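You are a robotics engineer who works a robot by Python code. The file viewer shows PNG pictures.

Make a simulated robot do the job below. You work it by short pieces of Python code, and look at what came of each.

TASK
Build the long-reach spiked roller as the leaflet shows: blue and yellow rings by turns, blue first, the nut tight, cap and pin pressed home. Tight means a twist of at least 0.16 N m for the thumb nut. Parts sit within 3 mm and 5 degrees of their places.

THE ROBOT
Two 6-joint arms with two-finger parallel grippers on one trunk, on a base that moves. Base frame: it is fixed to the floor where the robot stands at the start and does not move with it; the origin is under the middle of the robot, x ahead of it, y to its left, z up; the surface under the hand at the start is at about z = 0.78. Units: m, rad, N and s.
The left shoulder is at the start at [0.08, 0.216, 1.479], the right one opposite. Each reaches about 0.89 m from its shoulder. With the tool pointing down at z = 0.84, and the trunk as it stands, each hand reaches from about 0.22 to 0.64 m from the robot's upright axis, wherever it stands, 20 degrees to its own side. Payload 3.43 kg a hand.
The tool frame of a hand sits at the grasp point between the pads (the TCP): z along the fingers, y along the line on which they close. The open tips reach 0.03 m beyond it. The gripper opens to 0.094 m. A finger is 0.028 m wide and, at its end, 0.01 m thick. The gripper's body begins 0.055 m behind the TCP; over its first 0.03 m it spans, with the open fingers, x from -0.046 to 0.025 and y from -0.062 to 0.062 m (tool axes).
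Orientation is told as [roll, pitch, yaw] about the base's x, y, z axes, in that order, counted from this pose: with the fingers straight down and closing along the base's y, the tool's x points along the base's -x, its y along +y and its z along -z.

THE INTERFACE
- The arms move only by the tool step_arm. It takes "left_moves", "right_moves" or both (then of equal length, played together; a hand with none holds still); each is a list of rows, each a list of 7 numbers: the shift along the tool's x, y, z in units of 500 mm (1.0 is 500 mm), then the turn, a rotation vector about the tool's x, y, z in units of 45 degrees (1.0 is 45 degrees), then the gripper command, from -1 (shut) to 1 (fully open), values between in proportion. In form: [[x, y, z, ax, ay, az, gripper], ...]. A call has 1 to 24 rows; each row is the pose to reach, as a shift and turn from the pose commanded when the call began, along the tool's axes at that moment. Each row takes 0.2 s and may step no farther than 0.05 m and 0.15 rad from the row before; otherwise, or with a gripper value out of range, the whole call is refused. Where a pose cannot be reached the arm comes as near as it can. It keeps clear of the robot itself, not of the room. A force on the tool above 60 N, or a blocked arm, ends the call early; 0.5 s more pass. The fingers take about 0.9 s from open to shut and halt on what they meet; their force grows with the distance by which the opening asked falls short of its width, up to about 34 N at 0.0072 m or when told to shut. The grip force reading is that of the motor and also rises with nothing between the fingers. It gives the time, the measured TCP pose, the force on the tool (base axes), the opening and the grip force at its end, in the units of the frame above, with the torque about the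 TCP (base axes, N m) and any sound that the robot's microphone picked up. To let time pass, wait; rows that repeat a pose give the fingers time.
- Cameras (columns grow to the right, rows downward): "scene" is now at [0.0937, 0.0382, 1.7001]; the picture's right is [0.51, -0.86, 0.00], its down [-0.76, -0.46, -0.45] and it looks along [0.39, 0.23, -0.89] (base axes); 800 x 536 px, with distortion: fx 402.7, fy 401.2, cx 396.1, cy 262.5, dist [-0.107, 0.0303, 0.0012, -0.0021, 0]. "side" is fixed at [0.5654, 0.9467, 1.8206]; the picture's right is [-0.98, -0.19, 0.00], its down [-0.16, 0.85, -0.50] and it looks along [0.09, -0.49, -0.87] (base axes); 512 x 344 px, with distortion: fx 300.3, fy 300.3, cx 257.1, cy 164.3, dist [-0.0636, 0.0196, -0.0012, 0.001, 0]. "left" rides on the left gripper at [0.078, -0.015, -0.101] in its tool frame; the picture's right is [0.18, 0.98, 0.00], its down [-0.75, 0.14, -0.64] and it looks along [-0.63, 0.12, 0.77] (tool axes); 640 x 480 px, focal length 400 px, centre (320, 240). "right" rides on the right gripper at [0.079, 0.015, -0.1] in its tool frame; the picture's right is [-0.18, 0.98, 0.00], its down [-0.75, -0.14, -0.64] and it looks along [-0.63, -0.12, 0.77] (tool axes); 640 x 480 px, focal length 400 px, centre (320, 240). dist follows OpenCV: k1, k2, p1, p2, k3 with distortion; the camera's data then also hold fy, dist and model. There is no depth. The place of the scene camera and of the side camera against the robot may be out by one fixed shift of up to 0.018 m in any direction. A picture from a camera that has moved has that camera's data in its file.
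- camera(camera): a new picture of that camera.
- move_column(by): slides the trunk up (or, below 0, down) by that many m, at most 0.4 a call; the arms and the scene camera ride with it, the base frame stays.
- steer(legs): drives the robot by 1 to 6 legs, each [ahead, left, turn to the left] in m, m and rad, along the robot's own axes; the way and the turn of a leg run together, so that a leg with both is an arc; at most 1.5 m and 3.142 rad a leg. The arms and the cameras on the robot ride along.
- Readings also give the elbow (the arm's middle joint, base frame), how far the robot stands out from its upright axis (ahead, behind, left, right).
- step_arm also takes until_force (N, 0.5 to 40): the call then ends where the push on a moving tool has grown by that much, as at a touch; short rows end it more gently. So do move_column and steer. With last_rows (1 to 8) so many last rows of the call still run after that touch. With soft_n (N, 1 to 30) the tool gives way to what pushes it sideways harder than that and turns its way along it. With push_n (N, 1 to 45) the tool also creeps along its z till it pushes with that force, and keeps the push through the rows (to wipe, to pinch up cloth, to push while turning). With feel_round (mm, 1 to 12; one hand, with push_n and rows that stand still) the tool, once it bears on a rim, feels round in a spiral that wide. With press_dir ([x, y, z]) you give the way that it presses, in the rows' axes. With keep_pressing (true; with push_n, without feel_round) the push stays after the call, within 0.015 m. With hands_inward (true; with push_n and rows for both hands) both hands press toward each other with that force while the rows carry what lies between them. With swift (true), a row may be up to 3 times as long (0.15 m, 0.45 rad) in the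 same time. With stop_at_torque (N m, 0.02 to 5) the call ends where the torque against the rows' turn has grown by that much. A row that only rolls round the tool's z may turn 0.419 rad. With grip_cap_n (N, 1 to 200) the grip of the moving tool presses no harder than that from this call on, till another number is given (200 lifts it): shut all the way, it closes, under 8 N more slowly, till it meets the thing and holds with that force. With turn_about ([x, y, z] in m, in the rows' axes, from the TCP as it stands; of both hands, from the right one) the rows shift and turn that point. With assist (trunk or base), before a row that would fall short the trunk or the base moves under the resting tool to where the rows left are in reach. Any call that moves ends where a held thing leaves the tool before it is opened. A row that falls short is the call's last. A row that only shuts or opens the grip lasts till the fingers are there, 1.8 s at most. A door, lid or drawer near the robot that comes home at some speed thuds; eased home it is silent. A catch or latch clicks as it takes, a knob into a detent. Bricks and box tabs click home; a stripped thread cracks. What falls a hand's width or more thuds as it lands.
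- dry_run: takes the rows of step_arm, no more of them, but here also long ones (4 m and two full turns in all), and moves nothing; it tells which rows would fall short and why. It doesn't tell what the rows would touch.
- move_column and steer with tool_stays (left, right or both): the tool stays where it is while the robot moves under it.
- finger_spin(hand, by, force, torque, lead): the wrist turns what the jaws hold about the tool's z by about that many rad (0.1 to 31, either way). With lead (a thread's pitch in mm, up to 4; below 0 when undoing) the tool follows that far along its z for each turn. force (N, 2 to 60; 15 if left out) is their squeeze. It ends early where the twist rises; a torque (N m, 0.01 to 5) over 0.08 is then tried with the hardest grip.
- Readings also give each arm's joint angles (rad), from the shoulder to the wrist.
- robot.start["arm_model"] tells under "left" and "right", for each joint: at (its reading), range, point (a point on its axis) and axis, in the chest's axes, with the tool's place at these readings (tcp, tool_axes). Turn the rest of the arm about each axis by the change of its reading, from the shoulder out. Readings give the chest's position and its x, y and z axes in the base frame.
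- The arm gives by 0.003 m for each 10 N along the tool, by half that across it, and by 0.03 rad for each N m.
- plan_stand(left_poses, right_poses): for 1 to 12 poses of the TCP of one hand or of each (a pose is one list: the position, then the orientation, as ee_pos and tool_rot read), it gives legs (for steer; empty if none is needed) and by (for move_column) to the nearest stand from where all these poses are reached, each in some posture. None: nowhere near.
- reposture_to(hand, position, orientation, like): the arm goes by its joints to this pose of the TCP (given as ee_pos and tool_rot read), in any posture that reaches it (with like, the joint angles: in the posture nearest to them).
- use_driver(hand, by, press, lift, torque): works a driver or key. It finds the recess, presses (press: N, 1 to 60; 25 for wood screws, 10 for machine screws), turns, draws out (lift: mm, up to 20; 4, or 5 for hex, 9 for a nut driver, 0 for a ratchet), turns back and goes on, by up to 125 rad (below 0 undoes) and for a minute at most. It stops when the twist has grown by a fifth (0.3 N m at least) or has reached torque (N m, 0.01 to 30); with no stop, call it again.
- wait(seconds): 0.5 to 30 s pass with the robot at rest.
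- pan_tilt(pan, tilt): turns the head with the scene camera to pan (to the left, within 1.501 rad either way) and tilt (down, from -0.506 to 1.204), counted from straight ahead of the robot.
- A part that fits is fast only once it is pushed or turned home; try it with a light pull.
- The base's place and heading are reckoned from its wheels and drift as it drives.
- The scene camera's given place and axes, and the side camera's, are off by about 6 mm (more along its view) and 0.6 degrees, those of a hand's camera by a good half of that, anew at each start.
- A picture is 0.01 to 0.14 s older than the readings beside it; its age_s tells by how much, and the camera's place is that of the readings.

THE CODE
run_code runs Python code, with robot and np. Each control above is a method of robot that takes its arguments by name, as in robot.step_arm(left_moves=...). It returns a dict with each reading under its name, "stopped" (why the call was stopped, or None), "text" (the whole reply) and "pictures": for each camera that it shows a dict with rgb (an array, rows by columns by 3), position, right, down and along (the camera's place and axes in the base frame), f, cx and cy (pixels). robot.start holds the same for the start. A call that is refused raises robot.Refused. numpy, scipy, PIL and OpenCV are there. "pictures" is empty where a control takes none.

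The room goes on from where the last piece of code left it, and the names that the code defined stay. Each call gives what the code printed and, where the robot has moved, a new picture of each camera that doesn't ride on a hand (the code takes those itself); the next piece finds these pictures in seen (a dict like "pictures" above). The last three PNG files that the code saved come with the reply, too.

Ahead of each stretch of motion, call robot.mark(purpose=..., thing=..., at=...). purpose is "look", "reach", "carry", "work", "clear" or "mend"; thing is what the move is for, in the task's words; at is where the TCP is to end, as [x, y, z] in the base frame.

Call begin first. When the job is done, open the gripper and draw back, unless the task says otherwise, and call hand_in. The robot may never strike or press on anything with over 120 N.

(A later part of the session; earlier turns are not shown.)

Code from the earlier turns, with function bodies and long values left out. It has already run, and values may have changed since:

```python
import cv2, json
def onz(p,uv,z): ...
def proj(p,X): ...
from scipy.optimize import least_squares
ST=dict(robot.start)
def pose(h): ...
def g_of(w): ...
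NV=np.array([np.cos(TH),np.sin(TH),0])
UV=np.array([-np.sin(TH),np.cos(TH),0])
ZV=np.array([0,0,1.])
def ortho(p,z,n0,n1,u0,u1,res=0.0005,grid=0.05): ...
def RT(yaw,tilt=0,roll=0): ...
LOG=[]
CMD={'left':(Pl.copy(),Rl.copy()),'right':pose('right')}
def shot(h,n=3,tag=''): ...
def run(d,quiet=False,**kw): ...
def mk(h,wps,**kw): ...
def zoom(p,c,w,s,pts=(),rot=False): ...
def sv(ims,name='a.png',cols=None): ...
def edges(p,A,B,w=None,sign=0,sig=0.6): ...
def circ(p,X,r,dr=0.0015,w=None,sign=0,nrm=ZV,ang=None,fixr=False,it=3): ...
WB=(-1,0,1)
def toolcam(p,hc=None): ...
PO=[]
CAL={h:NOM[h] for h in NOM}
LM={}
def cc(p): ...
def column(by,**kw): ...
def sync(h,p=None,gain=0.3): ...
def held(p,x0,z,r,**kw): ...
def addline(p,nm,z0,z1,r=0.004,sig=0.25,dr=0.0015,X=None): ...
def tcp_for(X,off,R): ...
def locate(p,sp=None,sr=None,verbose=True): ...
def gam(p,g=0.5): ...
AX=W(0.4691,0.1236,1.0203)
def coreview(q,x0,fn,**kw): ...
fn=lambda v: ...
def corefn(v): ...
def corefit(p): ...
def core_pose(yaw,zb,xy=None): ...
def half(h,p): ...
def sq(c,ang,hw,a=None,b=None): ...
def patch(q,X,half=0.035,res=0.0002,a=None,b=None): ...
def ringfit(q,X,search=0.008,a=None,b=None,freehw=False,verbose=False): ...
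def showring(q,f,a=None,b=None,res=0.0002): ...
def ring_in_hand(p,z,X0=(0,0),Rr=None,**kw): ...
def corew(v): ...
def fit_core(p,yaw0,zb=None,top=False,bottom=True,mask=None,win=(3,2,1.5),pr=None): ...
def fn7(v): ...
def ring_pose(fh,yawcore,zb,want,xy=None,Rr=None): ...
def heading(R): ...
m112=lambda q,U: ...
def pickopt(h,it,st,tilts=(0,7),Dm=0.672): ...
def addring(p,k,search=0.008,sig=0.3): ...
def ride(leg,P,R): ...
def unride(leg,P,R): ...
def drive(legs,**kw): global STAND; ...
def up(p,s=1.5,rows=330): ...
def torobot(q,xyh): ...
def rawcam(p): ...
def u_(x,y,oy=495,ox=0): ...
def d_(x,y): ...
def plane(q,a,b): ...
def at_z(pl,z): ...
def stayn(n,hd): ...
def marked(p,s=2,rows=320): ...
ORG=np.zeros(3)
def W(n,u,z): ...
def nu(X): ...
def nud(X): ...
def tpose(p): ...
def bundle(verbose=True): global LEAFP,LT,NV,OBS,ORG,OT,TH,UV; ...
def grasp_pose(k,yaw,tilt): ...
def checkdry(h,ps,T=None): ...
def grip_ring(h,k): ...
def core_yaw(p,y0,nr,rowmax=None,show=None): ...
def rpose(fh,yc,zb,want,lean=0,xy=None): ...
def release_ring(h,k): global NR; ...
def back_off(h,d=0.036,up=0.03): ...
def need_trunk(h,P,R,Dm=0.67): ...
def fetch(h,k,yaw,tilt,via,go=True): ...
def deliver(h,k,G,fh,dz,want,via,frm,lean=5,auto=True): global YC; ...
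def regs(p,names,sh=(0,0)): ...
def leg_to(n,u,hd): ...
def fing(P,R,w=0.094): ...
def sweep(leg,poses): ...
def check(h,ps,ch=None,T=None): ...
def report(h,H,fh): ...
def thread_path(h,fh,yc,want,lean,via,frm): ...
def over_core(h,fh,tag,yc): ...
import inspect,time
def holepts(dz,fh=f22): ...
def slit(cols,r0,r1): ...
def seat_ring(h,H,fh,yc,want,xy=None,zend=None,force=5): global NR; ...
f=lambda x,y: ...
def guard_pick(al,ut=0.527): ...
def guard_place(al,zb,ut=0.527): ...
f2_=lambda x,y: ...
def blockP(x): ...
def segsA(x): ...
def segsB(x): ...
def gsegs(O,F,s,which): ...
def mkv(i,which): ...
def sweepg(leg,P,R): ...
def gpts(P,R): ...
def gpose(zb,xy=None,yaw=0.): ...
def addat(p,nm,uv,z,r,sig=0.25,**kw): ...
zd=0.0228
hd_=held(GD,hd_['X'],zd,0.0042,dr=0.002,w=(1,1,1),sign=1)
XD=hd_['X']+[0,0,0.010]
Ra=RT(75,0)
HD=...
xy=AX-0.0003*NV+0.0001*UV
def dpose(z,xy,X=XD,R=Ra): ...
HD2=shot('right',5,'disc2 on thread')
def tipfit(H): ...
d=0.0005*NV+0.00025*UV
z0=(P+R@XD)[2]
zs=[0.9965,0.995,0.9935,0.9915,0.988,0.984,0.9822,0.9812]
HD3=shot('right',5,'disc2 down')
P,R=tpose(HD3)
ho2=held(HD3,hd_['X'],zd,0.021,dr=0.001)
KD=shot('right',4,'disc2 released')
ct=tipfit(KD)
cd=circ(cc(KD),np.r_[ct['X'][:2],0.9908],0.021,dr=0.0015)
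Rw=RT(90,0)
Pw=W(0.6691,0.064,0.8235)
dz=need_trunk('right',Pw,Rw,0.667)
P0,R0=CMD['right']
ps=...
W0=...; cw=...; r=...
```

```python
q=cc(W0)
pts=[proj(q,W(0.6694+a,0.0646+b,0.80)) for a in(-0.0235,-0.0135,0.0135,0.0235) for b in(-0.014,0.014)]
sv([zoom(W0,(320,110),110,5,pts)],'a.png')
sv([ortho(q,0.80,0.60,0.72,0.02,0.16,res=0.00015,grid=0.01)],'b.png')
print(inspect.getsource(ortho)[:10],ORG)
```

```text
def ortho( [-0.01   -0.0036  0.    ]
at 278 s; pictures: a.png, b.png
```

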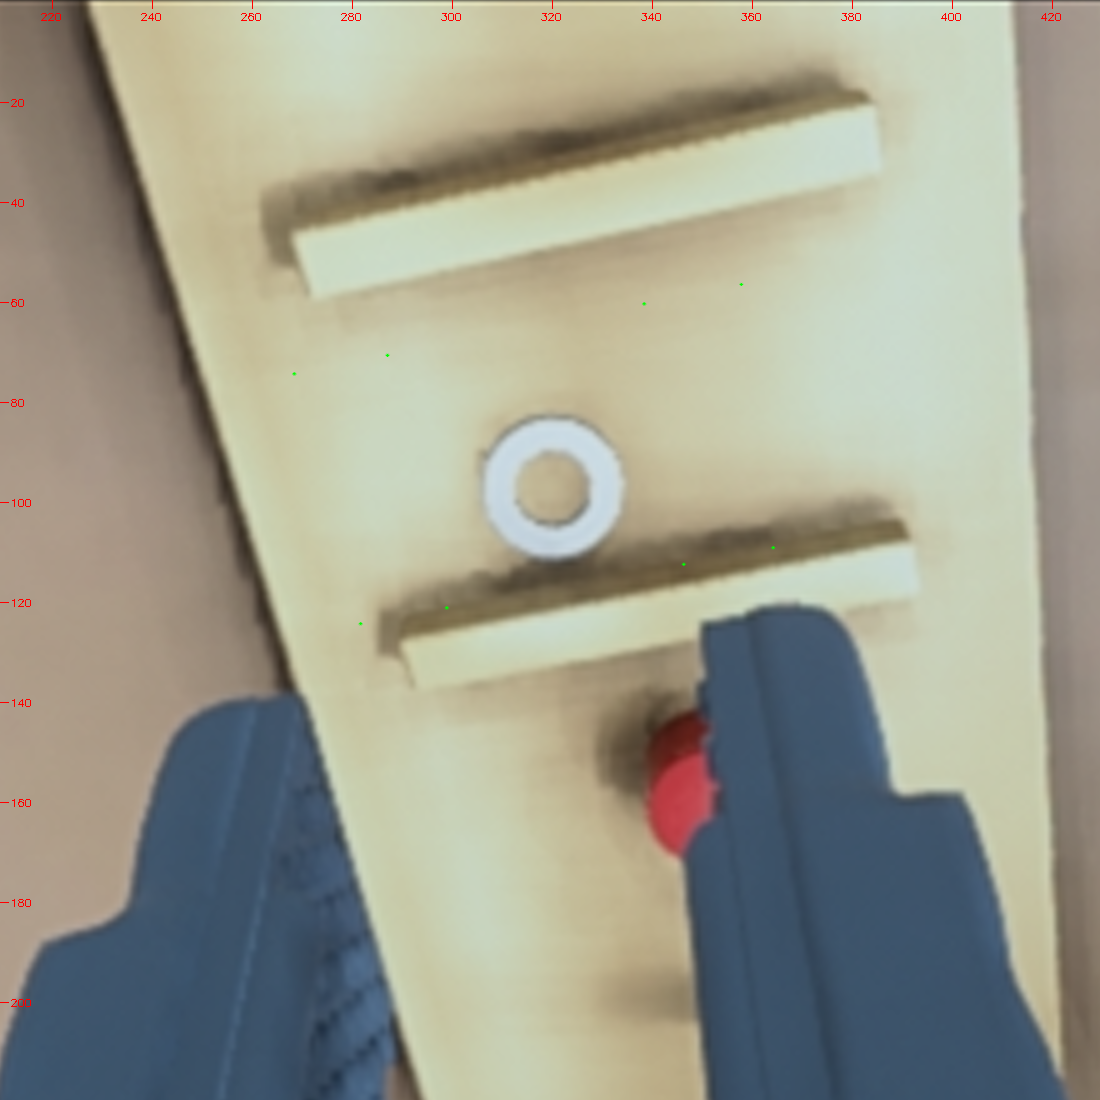

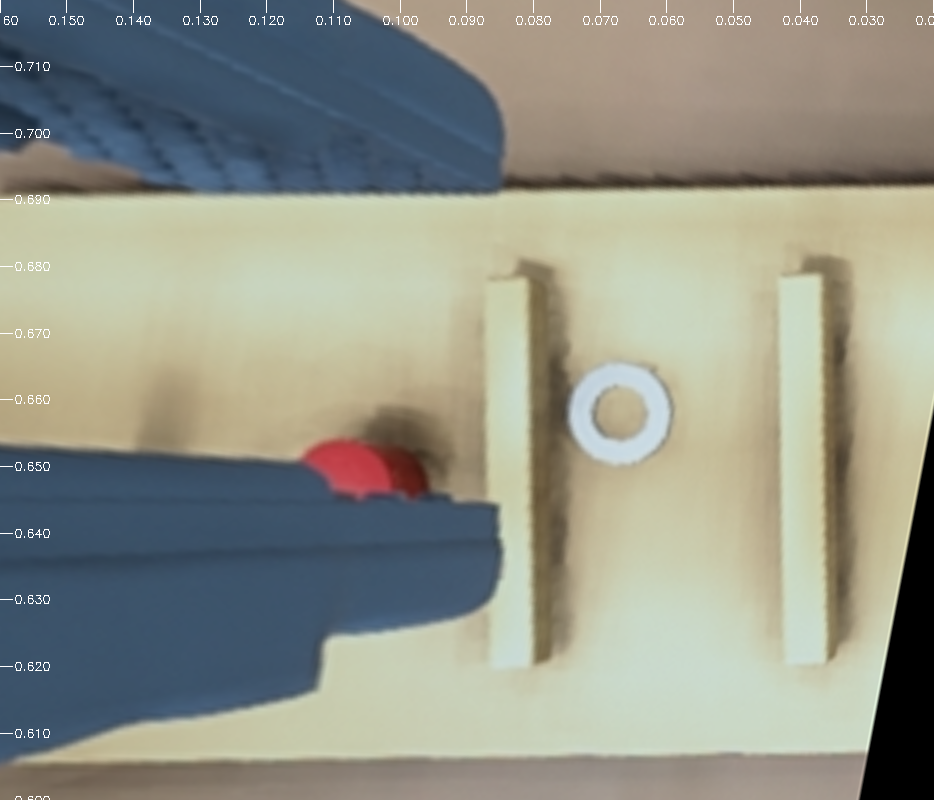

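```python
for i in (5,6): p=LOG[i];print(p['tag'],nu(tpose(p)[0]),p['open'])
sync('right',W0,gain=0.5)
r=column(float(0.8255-tpose(W0)[0][2]))
P0,R0=CMD['right'];print(nu(pose('right')[0]))
Pw=np.r_[(cw['X']-0.0073*UV)[:2],0]
r=run({'right':[(Pw+ZV*z,Rw,g_of(0.027)) for z in(0.8225,0.8205,0.8192,0.818,0.817,0.816)]},until_force=2.5)
W1=shot('right',4,'touch w1');P,R=tpose(W1);print(nu(P),np.degrees(nud(R[:,2])[:2]))
X=R.T@(cw['X']-P);a=held(W1,X,X[2],0.008,dr=0.002,w=WB,sign=-1);print(X,a['X'],a['r'],a['res'])
sv([zoom(W1,(318,170),90,5,a['E'])])
```

```text
touch [0.6507 0.0203 0.8188] 0.0267
grip w2 [0.6505 0.021  0.8182] 0.0144
column None [0.1802, -0.2008, 1.4189] [-0.75, 0.09]
[0.6692 0.0625 0.8249]
t 281.7 stopped: stopped in row 6 (right hand): the force on the tool changed by as much as was asked; the commanded pose now lies on the row's line, as far along as the tool got
  right [0.613, 0.2505, 0.8175] [  0.1   0.1 106.6] F [0.0, 0.0, 1.5] T [0.01, 0.0, -0.04] open 0.0265 ff 0.1
  >> ["right joints allow a turn about the tool's z of: [3.665, -2.269]", 'stops so far: 1', "stopped in row 6 (right hand): the force on the tool changed by as much as was asked; the commanded pose now lies on the row's line, as far along as the tool got"]
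[0.6692 0.0642 0.8183] [-0.1197 -0.0464]
[-0.0076 -0.0002  0.0294] [-0.0067 -0.0004  0.0294] 0.00818452125285174 0.03746457744289848
at 282 s; pictures: scene, side, a.png
```

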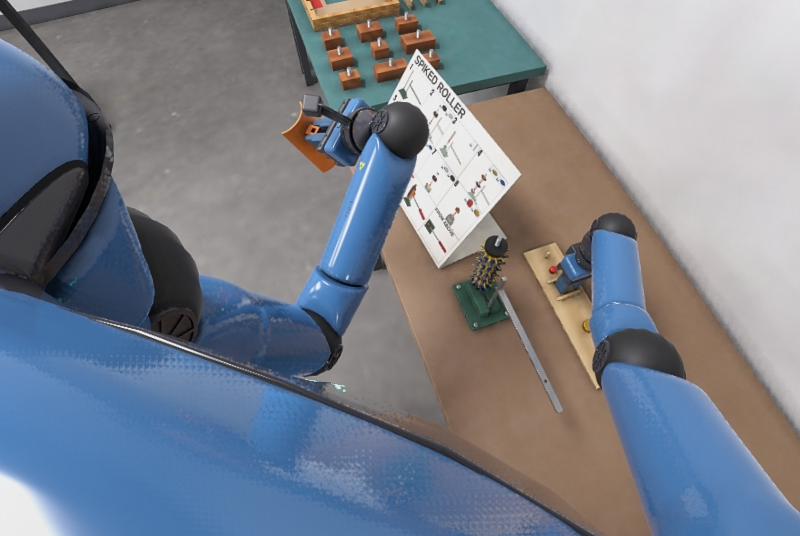

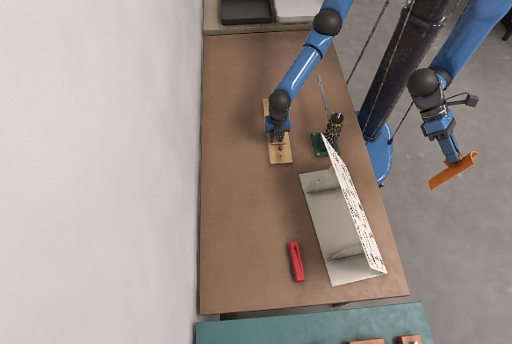

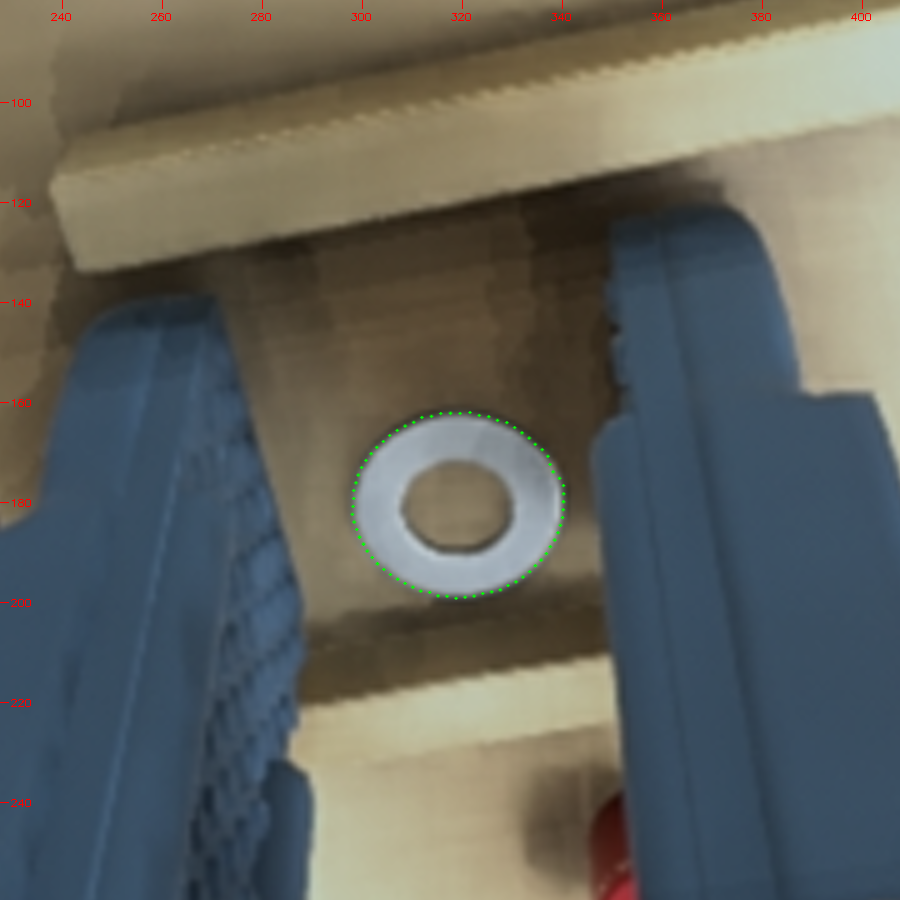

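```python
P0,R0=CMD['right']
r=run({'right':[(P0-ZV*0.0001,R0,-1.)]},grip_cap_n=16)
GW=shot('right',5,'grip w1');P,R=tpose(GW)
def wfit(p,x0,z=0.0292):
    a=held(p,x0,z,0.0042,dr=0.0012,w=WB,sign=1);return a
aw=wfit(GW,(-0.0067,0));ao=held(GW,aw['X'],0.0292,0.008,dr=0.001,w=WB,sign=-1,ang=np.r_[-55:56:5,125:236:5]+90)
print(nu(P),aw['X'],aw['r'],aw['res'],ao['X'],ao['r'],ao['res'])
for i in (6,9,10): a=wfit(LOG[i],(-0.0048,0));print(LOG[i]['tag'],a['X'],a['r'],a['res'])
sv([zoom(GW,(318,175),50,9,list(aw['E'])+list(ao['E']))])
```

```text
t 282.9 stopped: None
  right [0.6126, 0.2507, 0.8175] [  0.    0.1 106.6] F [0.3, 0.0, 1.9] T [0.06, -0.02, 0.0] open 0.0144 ff 16.4
  >> ["right joints allow a turn about the tool's z of: [3.665, -2.269]", 'stops so far: 1']
[0.6688 0.0643 0.8178] [-0.0071 -0.0005  0.0292] 0.0038648427518646108 0.08894166537660803 [-0.0067  0.0004  0.0292] 0.007890156972024982 0.059307574214659146
grip w2 [-0.0044 -0.0003  0.0292] 0.003910277805776412 0.09208575153552584
over tip [-0.0045 -0.0006  0.0292] 0.003852831403249783 0.06386931307190524
on tip [-0.0043 -0.0012  0.0292] 0.004269780639942444 0.12714124645268104
at 283 s; pictures: scene, side, a.png
```

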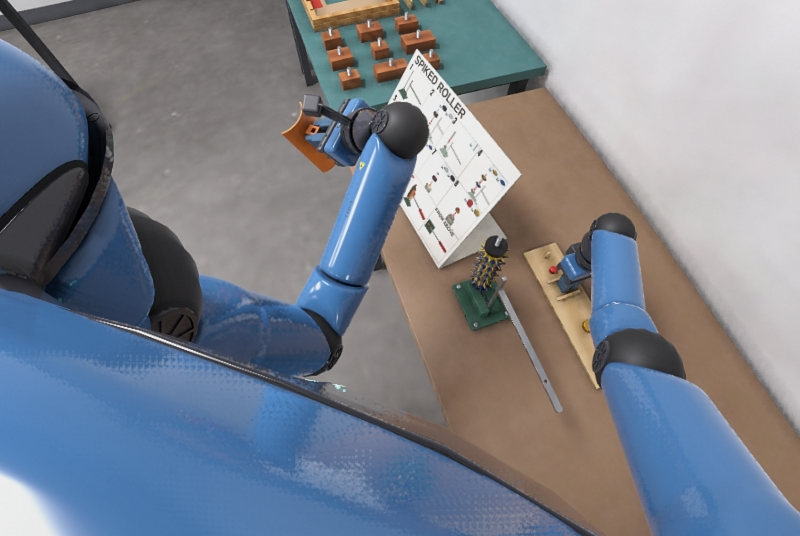

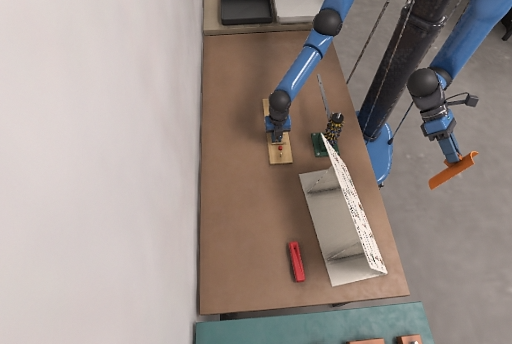

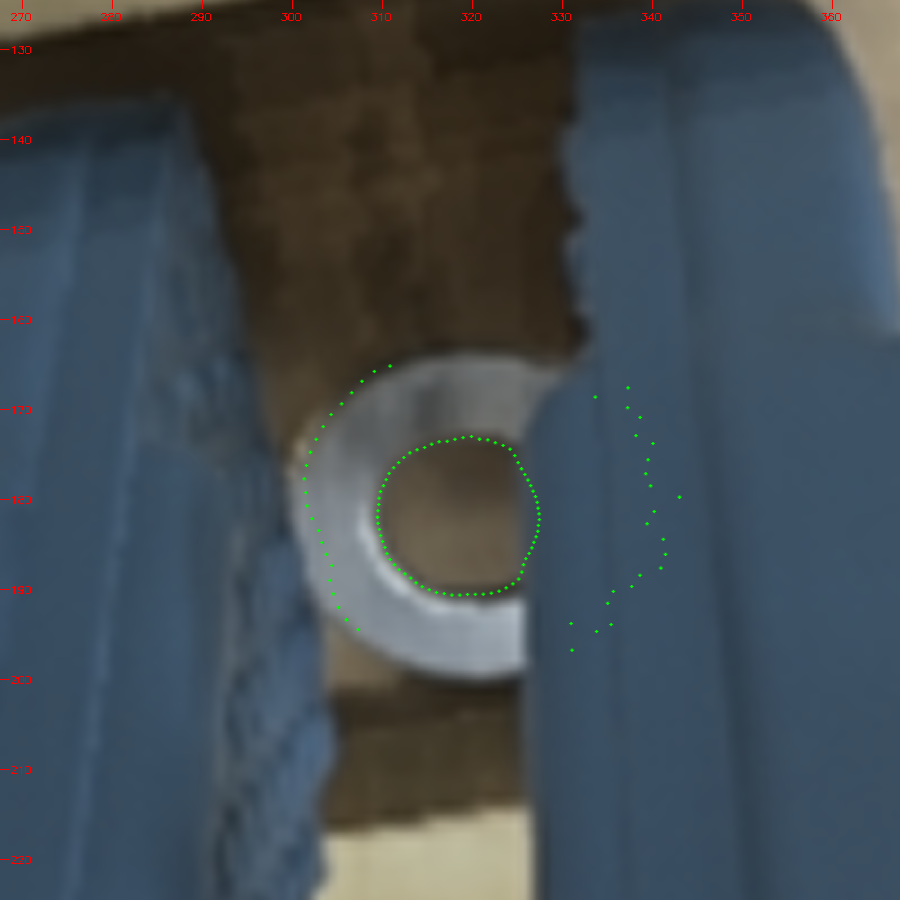

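```python
XW=np.array([-0.0071,-0.0001,0.0305])
robot.mark(purpose='carry',thing='washer',at=np.r_[AX[:2],1.022].tolist())
column(float(ST['trunk travel left (down, up)'][1]-0.003))
Ra=RT(90,0);Ph=tcp_for(AX+ZV*0.004,XW,Ra)
ps=mk('right',[(W(0.58,0.09,1.02),Ra,None),(Ph+ZV*0.008+NV*0.04,Ra,None),(Ph+ZV*0.003,Ra,None),(Ph,Ra,None)],blend=0.02)
print([nu(p[0]).round(3).tolist() for p in ps[-5:]])
if checkdry('right',ps):
    r=run({'right':ps});HW=shot('right',5,'washer2 over tip');q=cc(HW);P,R=tpose(HW)
    print('pred tip',proj(q,AX),nud(P+R@XW-AX)*1e3)
    sv([zoom(HW,(318,170),50,9,[proj(q,AX+0.0029*(np.cos(t)*NV+np.sin(t)*UV)) for t in np.linspace(0,6.28,16)]),zoom(GW,(318,170),50,9)])
```

```text
column None [0.1787, -0.2002, 1.5053] [-0.837, 0.003]
[[0.567, 0.095, 1.028], [0.538, 0.106, 1.046], [0.508, 0.115, 1.06], [0.481, 0.116, 1.059], [0.469, 0.116, 1.055]]
rows 9 leaflet clearance 0.077 at 4 max dq 0.21 q_end [-0.57  0.42  0.    1.49 -0.   -1.91 -0.3 ]
t 286.7 stopped: None
  right [0.4045, 0.2435, 1.0556] [ -0.2  -0.2 107.1] F [0.9, 0.0, 0.6] T [0.0, 0.0, 0.02] open 0.0141 ff 16.1
  >> ["right joints allow a turn about the tool's z of: [3.316, -2.618]", 'stops so far: 1']
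pred tip [316.1409 173.8471] [-1.5023  0.4338  4.5059]
at 287 s; pictures: scene, side, a.png
```

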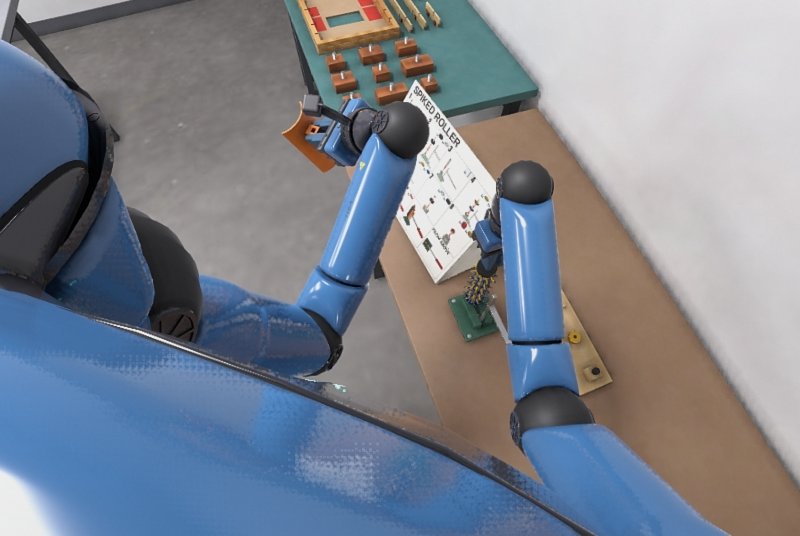

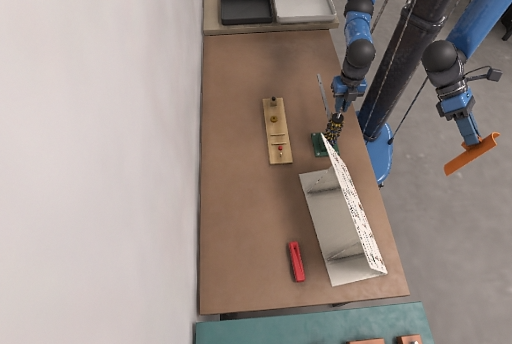

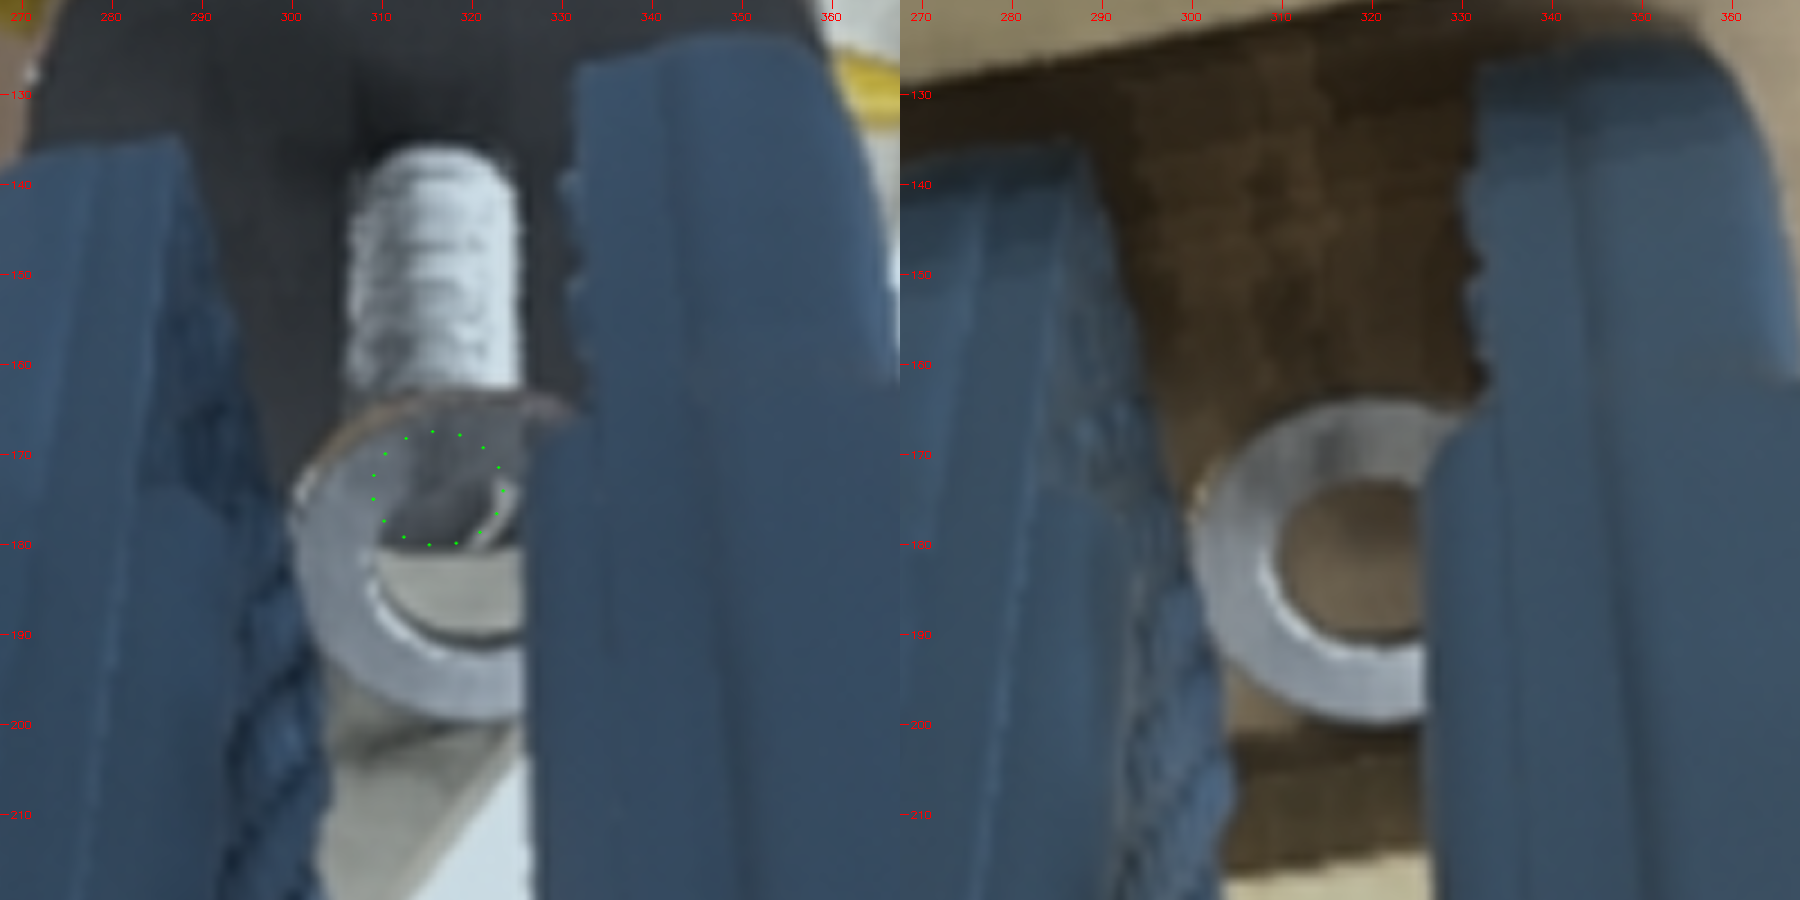

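```python
qt=toolcam(GW,CAL['right'])
th=np.radians(np.r_[-100:-10:6, 20:100:6,100:250:6][::1]);c0=np.array([321.,181.8])
th=np.radians(np.r_[85:275:6]);A=c0+np.c_[np.cos(th)*17.5,np.sin(th)*14.5];B=c0+np.c_[np.cos(th)*24,np.sin(th)*21]
E,s=edges(GW,A,B,(1,1,1),-1);Q=np.array([onz(qt,e,0.0292) for e in E])
f_=least_squares(lambda v:(np.linalg.norm(Q[:,:2]-v[:2],axis=1)-v[2])*1e3,[-0.007,0,0.008],loss='cauchy',f_scale=0.1,x_scale=1e-3);print(f_.x,np.median(abs(f_.fun)))
f_=least_squares(lambda v:(np.linalg.norm(Q[:,:2]-v[:2],axis=1)-0.0081)*1e3,[-0.007,0],loss='cauchy',f_scale=0.1,x_scale=1e-3);print(f_.x*1e3)
XW=np.r_[f_.x,0.0305]
addline(HW,'tip',1.001,1.009,r=0.0039,dr=0.0012)
cd=circ(cc(HW),np.r_[AX[:2],0.9908],0.021,dr=0.0015,ang=90+16+180+np.r_[-60:60:4],fixr=True);print('disc',nud(cd['X']-AX)*1e3,cd['res'])
locate(HW);P,R=tpose(HW);e=nud(P+R@XW-AX);print('washer - tip',e*1e3)
if np.linalg.norm(e[:2])<0.0025:
    sync('right',HW,gain=0.5)
    zs=[1.024,1.0225,1.021,1.0195,1.017,1.012,1.006,1.001,0.9975]
    r=run({'right':[(*dpose(z,AX,XW,Ra),-1.) for z in zs]},until_force=2.5)
    HW2=shot('right',5,'washer2 on thread');P,R=tpose(HW2)
    sv([zoom(HW2,(318,185),50,9,[proj(cc(HW2),AX+0.0029*(np.cos(t)*NV+np.sin(t)*UV)) for t in np.linspace(0,6.28,16)])]);print(nud(P+R@XW-AX)*1e3)
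```

```text
[-0.0073  0.0002  0.0081] 0.07893087865324094
[-7.294   0.1999]
line washer2 over tip hw 4.012 off -0.36 n 14 sd 0.06
disc [  0.5164   1.276  -30.0419] 0.03269529998033763
locate washer2 over tip [-0.3 -0.   0.  -0.   0.1  0. ] res [0.4]
washer - tip [-2.0933  0.6863  4.5057]
t 288.6 stopped: stopped in row 7 (right hand): the force on the tool changed by as much as was asked; the commanded pose now lies on the row's line, as far along as the tool got
  right [0.4054, 0.2443, 1.0494] [ -0.2  -0.2 107.1] F [-0.7, 0.4, -0.2] T [-0.02, -0.01, -0.03] open 0.0141 ff 16.7
  >> ["right joints allow a turn about the tool's z of: [3.316, -2.618]", 'stops so far: 1', "stopped in row 7 (right hand): the force on the tool changed by as much as was asked; the commanded pose now lies on the row's line, as far along as the tool got"]
[-0.2477  0.7086 -1.8986]
at 289 s; pictures: scene, side, a.png
```

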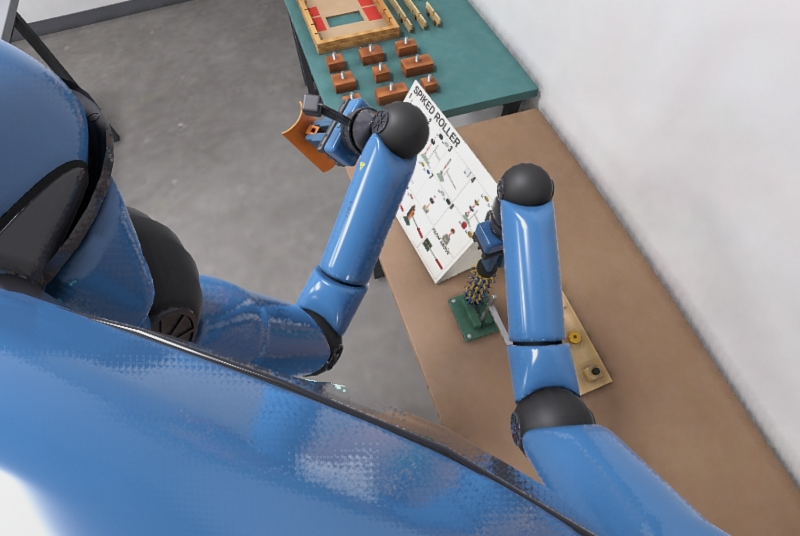

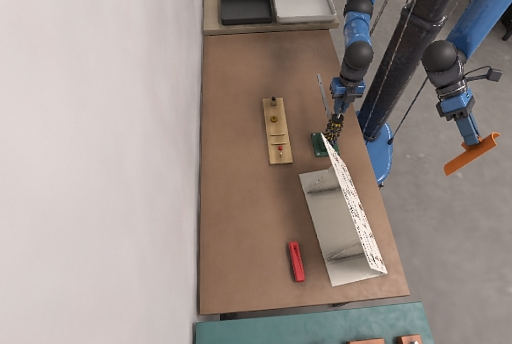

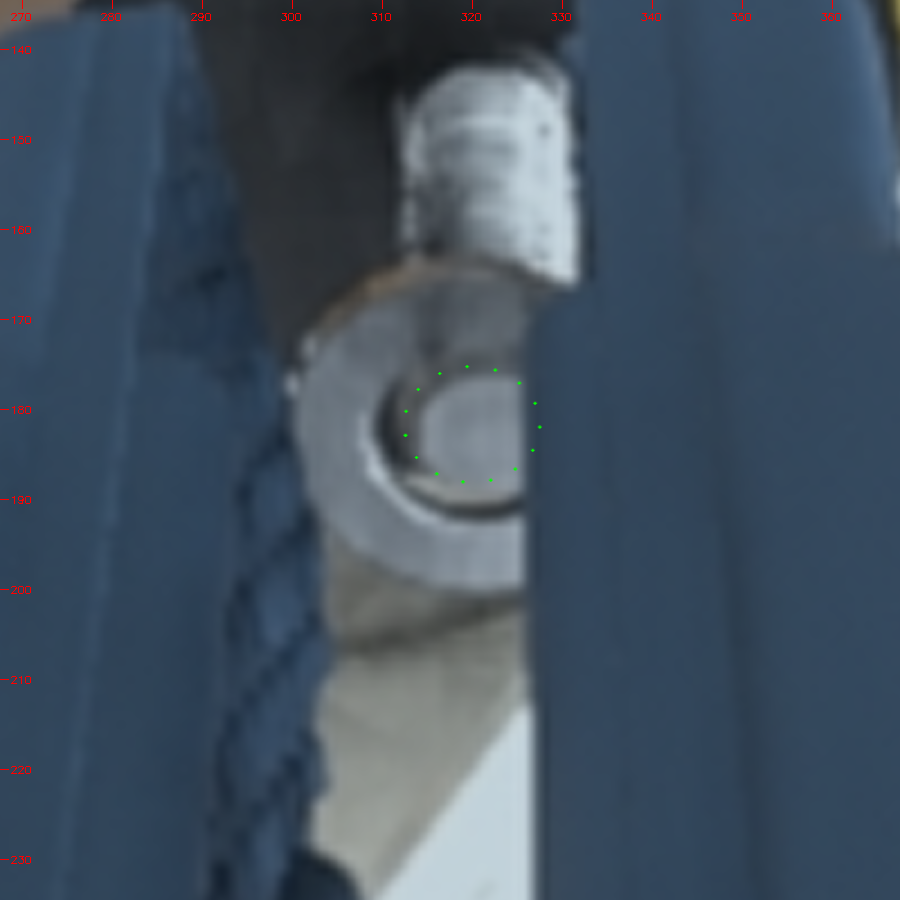

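```python
P0,R0=CMD['right'];d=-0.00055*NV+0.0000*UV;z0=(P+R@XW)[2]
zs=[1.0193,1.0182,1.0165,1.013,1.008,1.002,0.9975]
r=run({'right':[(P0+d+ZV*(z-z0),R0,-1.) for z in zs]},until_force=3)
HW3=shot('right',5,'washer2 on thread b');P,R=tpose(HW3)
sv([zoom(HW3,(318,185),50,9,[proj(cc(HW3),AX+0.0029*(np.cos(t)*NV+np.sin(t)*UV)) for t in np.linspace(0,6.28,16)])]);print(nud(P+R@XW-AX)*1e3)
```

```text
t 290.5 stopped: None
  right [0.4074, 0.2418, 1.0272] [  0.1   0.  106.7] F [-0.6, 0.4, -0.8] T [-0.04, -0.02, 0.01] open 0.0141 ff 16.8
  >> ["right joints allow a turn about the tool's z of: [3.316, -2.618]", 'stops so far: 1']
[ -0.102   -0.4057 -23.4546]
at 290 s; pictures: scene, side, a.png
```

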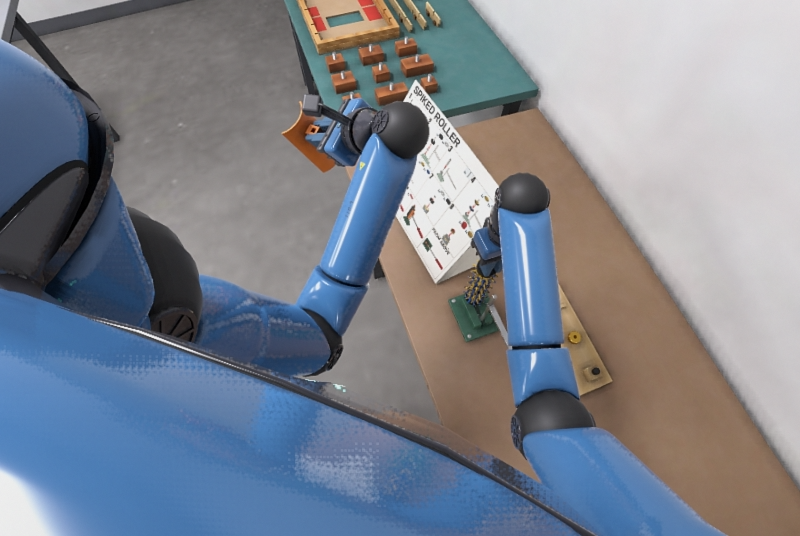

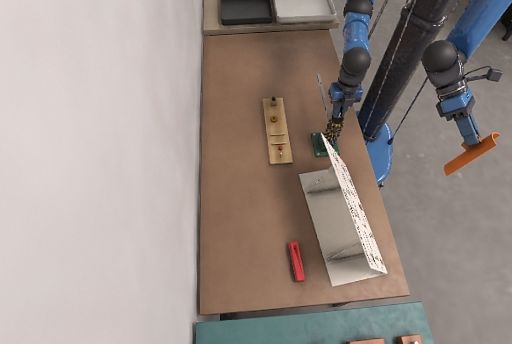

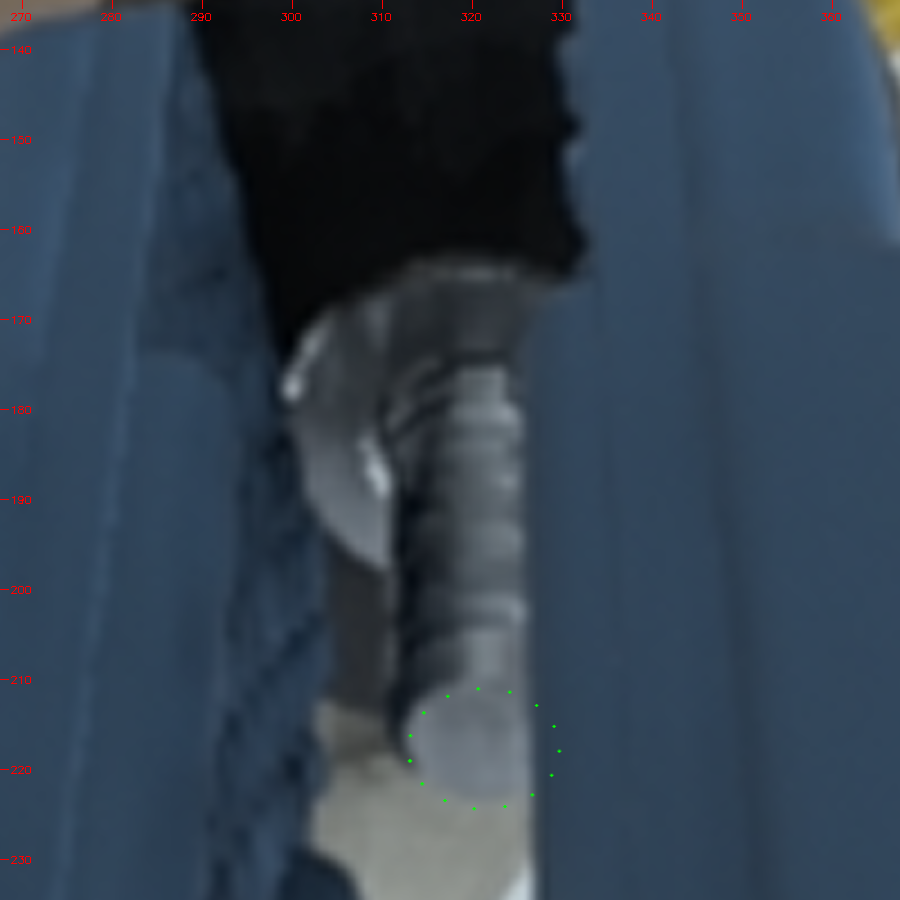

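```python
P0,R0=CMD['right'];d=-0.0001*NV+0.00025*UV;z0=(P+R@XW)[2]
zs=[0.9962,0.9948,0.9934,0.992,0.9912]
r=run({'right':[(P0+d+ZV*(z-z0),R0,-1.) for z in zs]},until_force=3)
HW4=shot('right',5,'washer2 down');P,R=tpose(HW4);print(nud(P+R@XW-AX)*1e3,(P+R@XW)[2])
if (P+R@XW)[2]<0.9925:
    robot.mark(purpose='clear',thing='washer',at=CMD['right'][0].tolist())
    r=run({'right':[(*CMD['right'],g_of(0.04))]},quiet=True);print([l for l in r['text'].split('\n') if 'heard' in l])
    KW=shot('right',5,'washer2 released');sv([zoom(HW4,(318,185),50,9),zoom(KW,(318,185),50,9)])
else: sv([zoom(HW4,(318,185),50,9)])
```

```text
t 291.8 stopped: None
  right [0.406, 0.2435, 1.0218] [  0.1   0.  106.7] F [0.4, -0.3, -1.2] T [-0.01, -0.03, 0.0] open 0.0141 ff 16.2
  >> ["right joints allow a turn about the tool's z of: [3.316, -2.618]", 'stops so far: 1']
[ -0.1552   0.4215 -29.3861] 0.991455758411609
[]
at 293 s; pictures: scene, side, a.png
```

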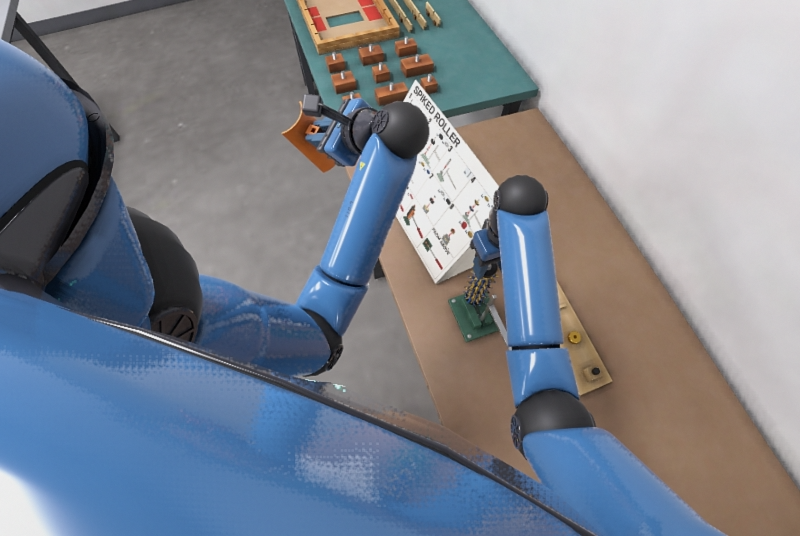

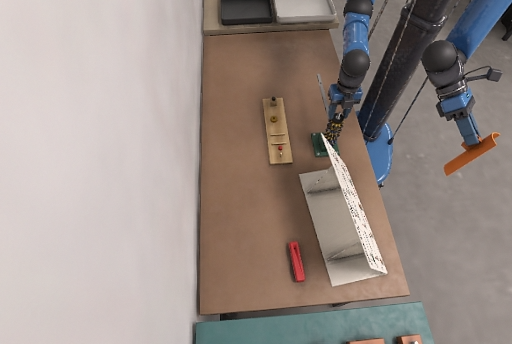

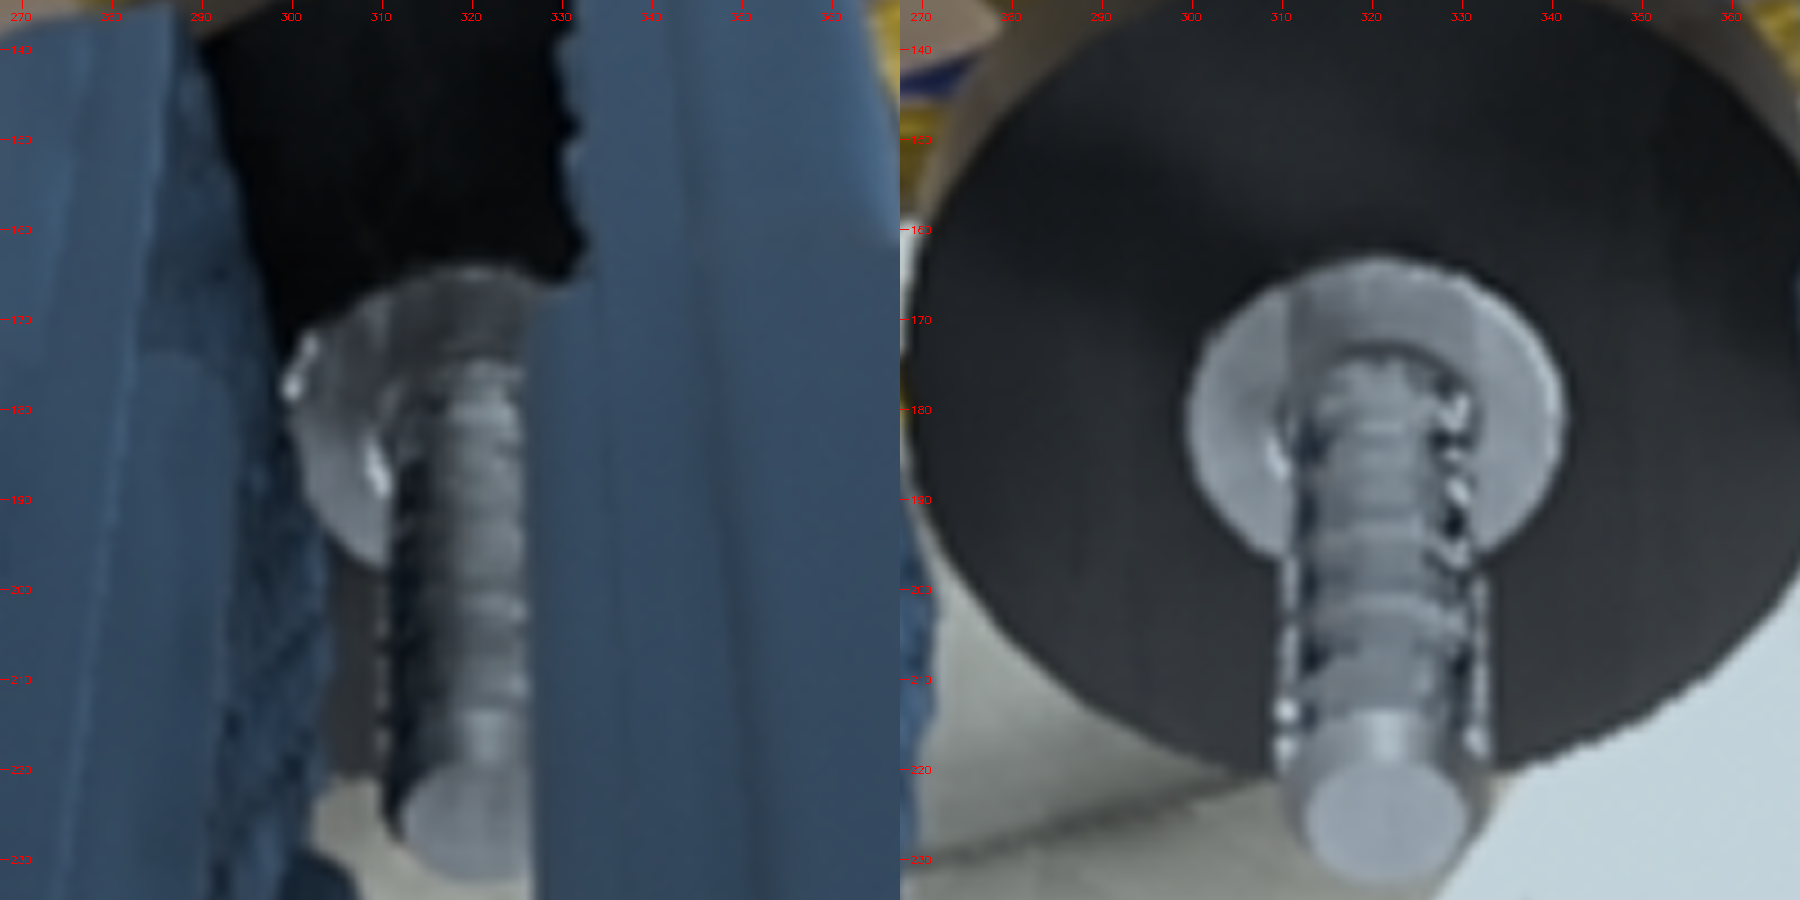

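```python
ct=tipfit(KW);PO.append((KW,'tip',ct['uv'],0.2));q=cc(KW);print('tip',nud(ct['X']-AX)*1e3)
for z in(0.9908,0.9924,0.994):
    a=circ(q,np.r_[ct['X'][:2],z],0.008,dr=0.0012,ang=106+180+np.r_[-130:130:5]);print('washer at',z,nud(a['X']-ct['X'])[:2]*1e3,a['r'])
a=circ(q,np.r_[ct['X'][:2],0.9908],0.021,dr=0.0015);print('disc',nud(a['X']-ct['X'])[:2]*1e3,a['r'])
ims=[]
for i in (0,1,2,34,68): 
    p=LOG[i];uv=proj(cc(p),LM['nut']);print(p['tag'],uv,np.linalg.norm(cc(p)['position']-LM['nut']));ims.append(zoom(p,uv,30,8))
for i in (1,2,34,69,70,66,73): 
    p=LOG[i];uv=proj(cc(p),W(0.655,0.105,0.803));ims.append(zoom(p,uv,20,12))
sv(ims,'a.png',4)
```

```text
tip [-0.2379 -0.37    0.    ]
washer at 0.9908 [0.5285 1.8332] 0.00819820254447602
washer at 0.9924 [0.3538 0.8442] 0.008100662125993037
washer at 0.994 [ 0.1792 -0.145 ] 0.008003060949963234
disc [0.206  0.9279] 0.020828919497216696
start [359.5604 103.1843] 0.46916203256045996
stop1 [162.4959  35.3274] 0.32388418546116776
stop1b [168.9769  46.3463] 0.3250352102876867
M first [256.1596  65.413 ] 0.30436321479081757
Y2 stuck over core [364.7427 262.7246] 0.46121566668382735
at 293 s; pictures: a.png
```

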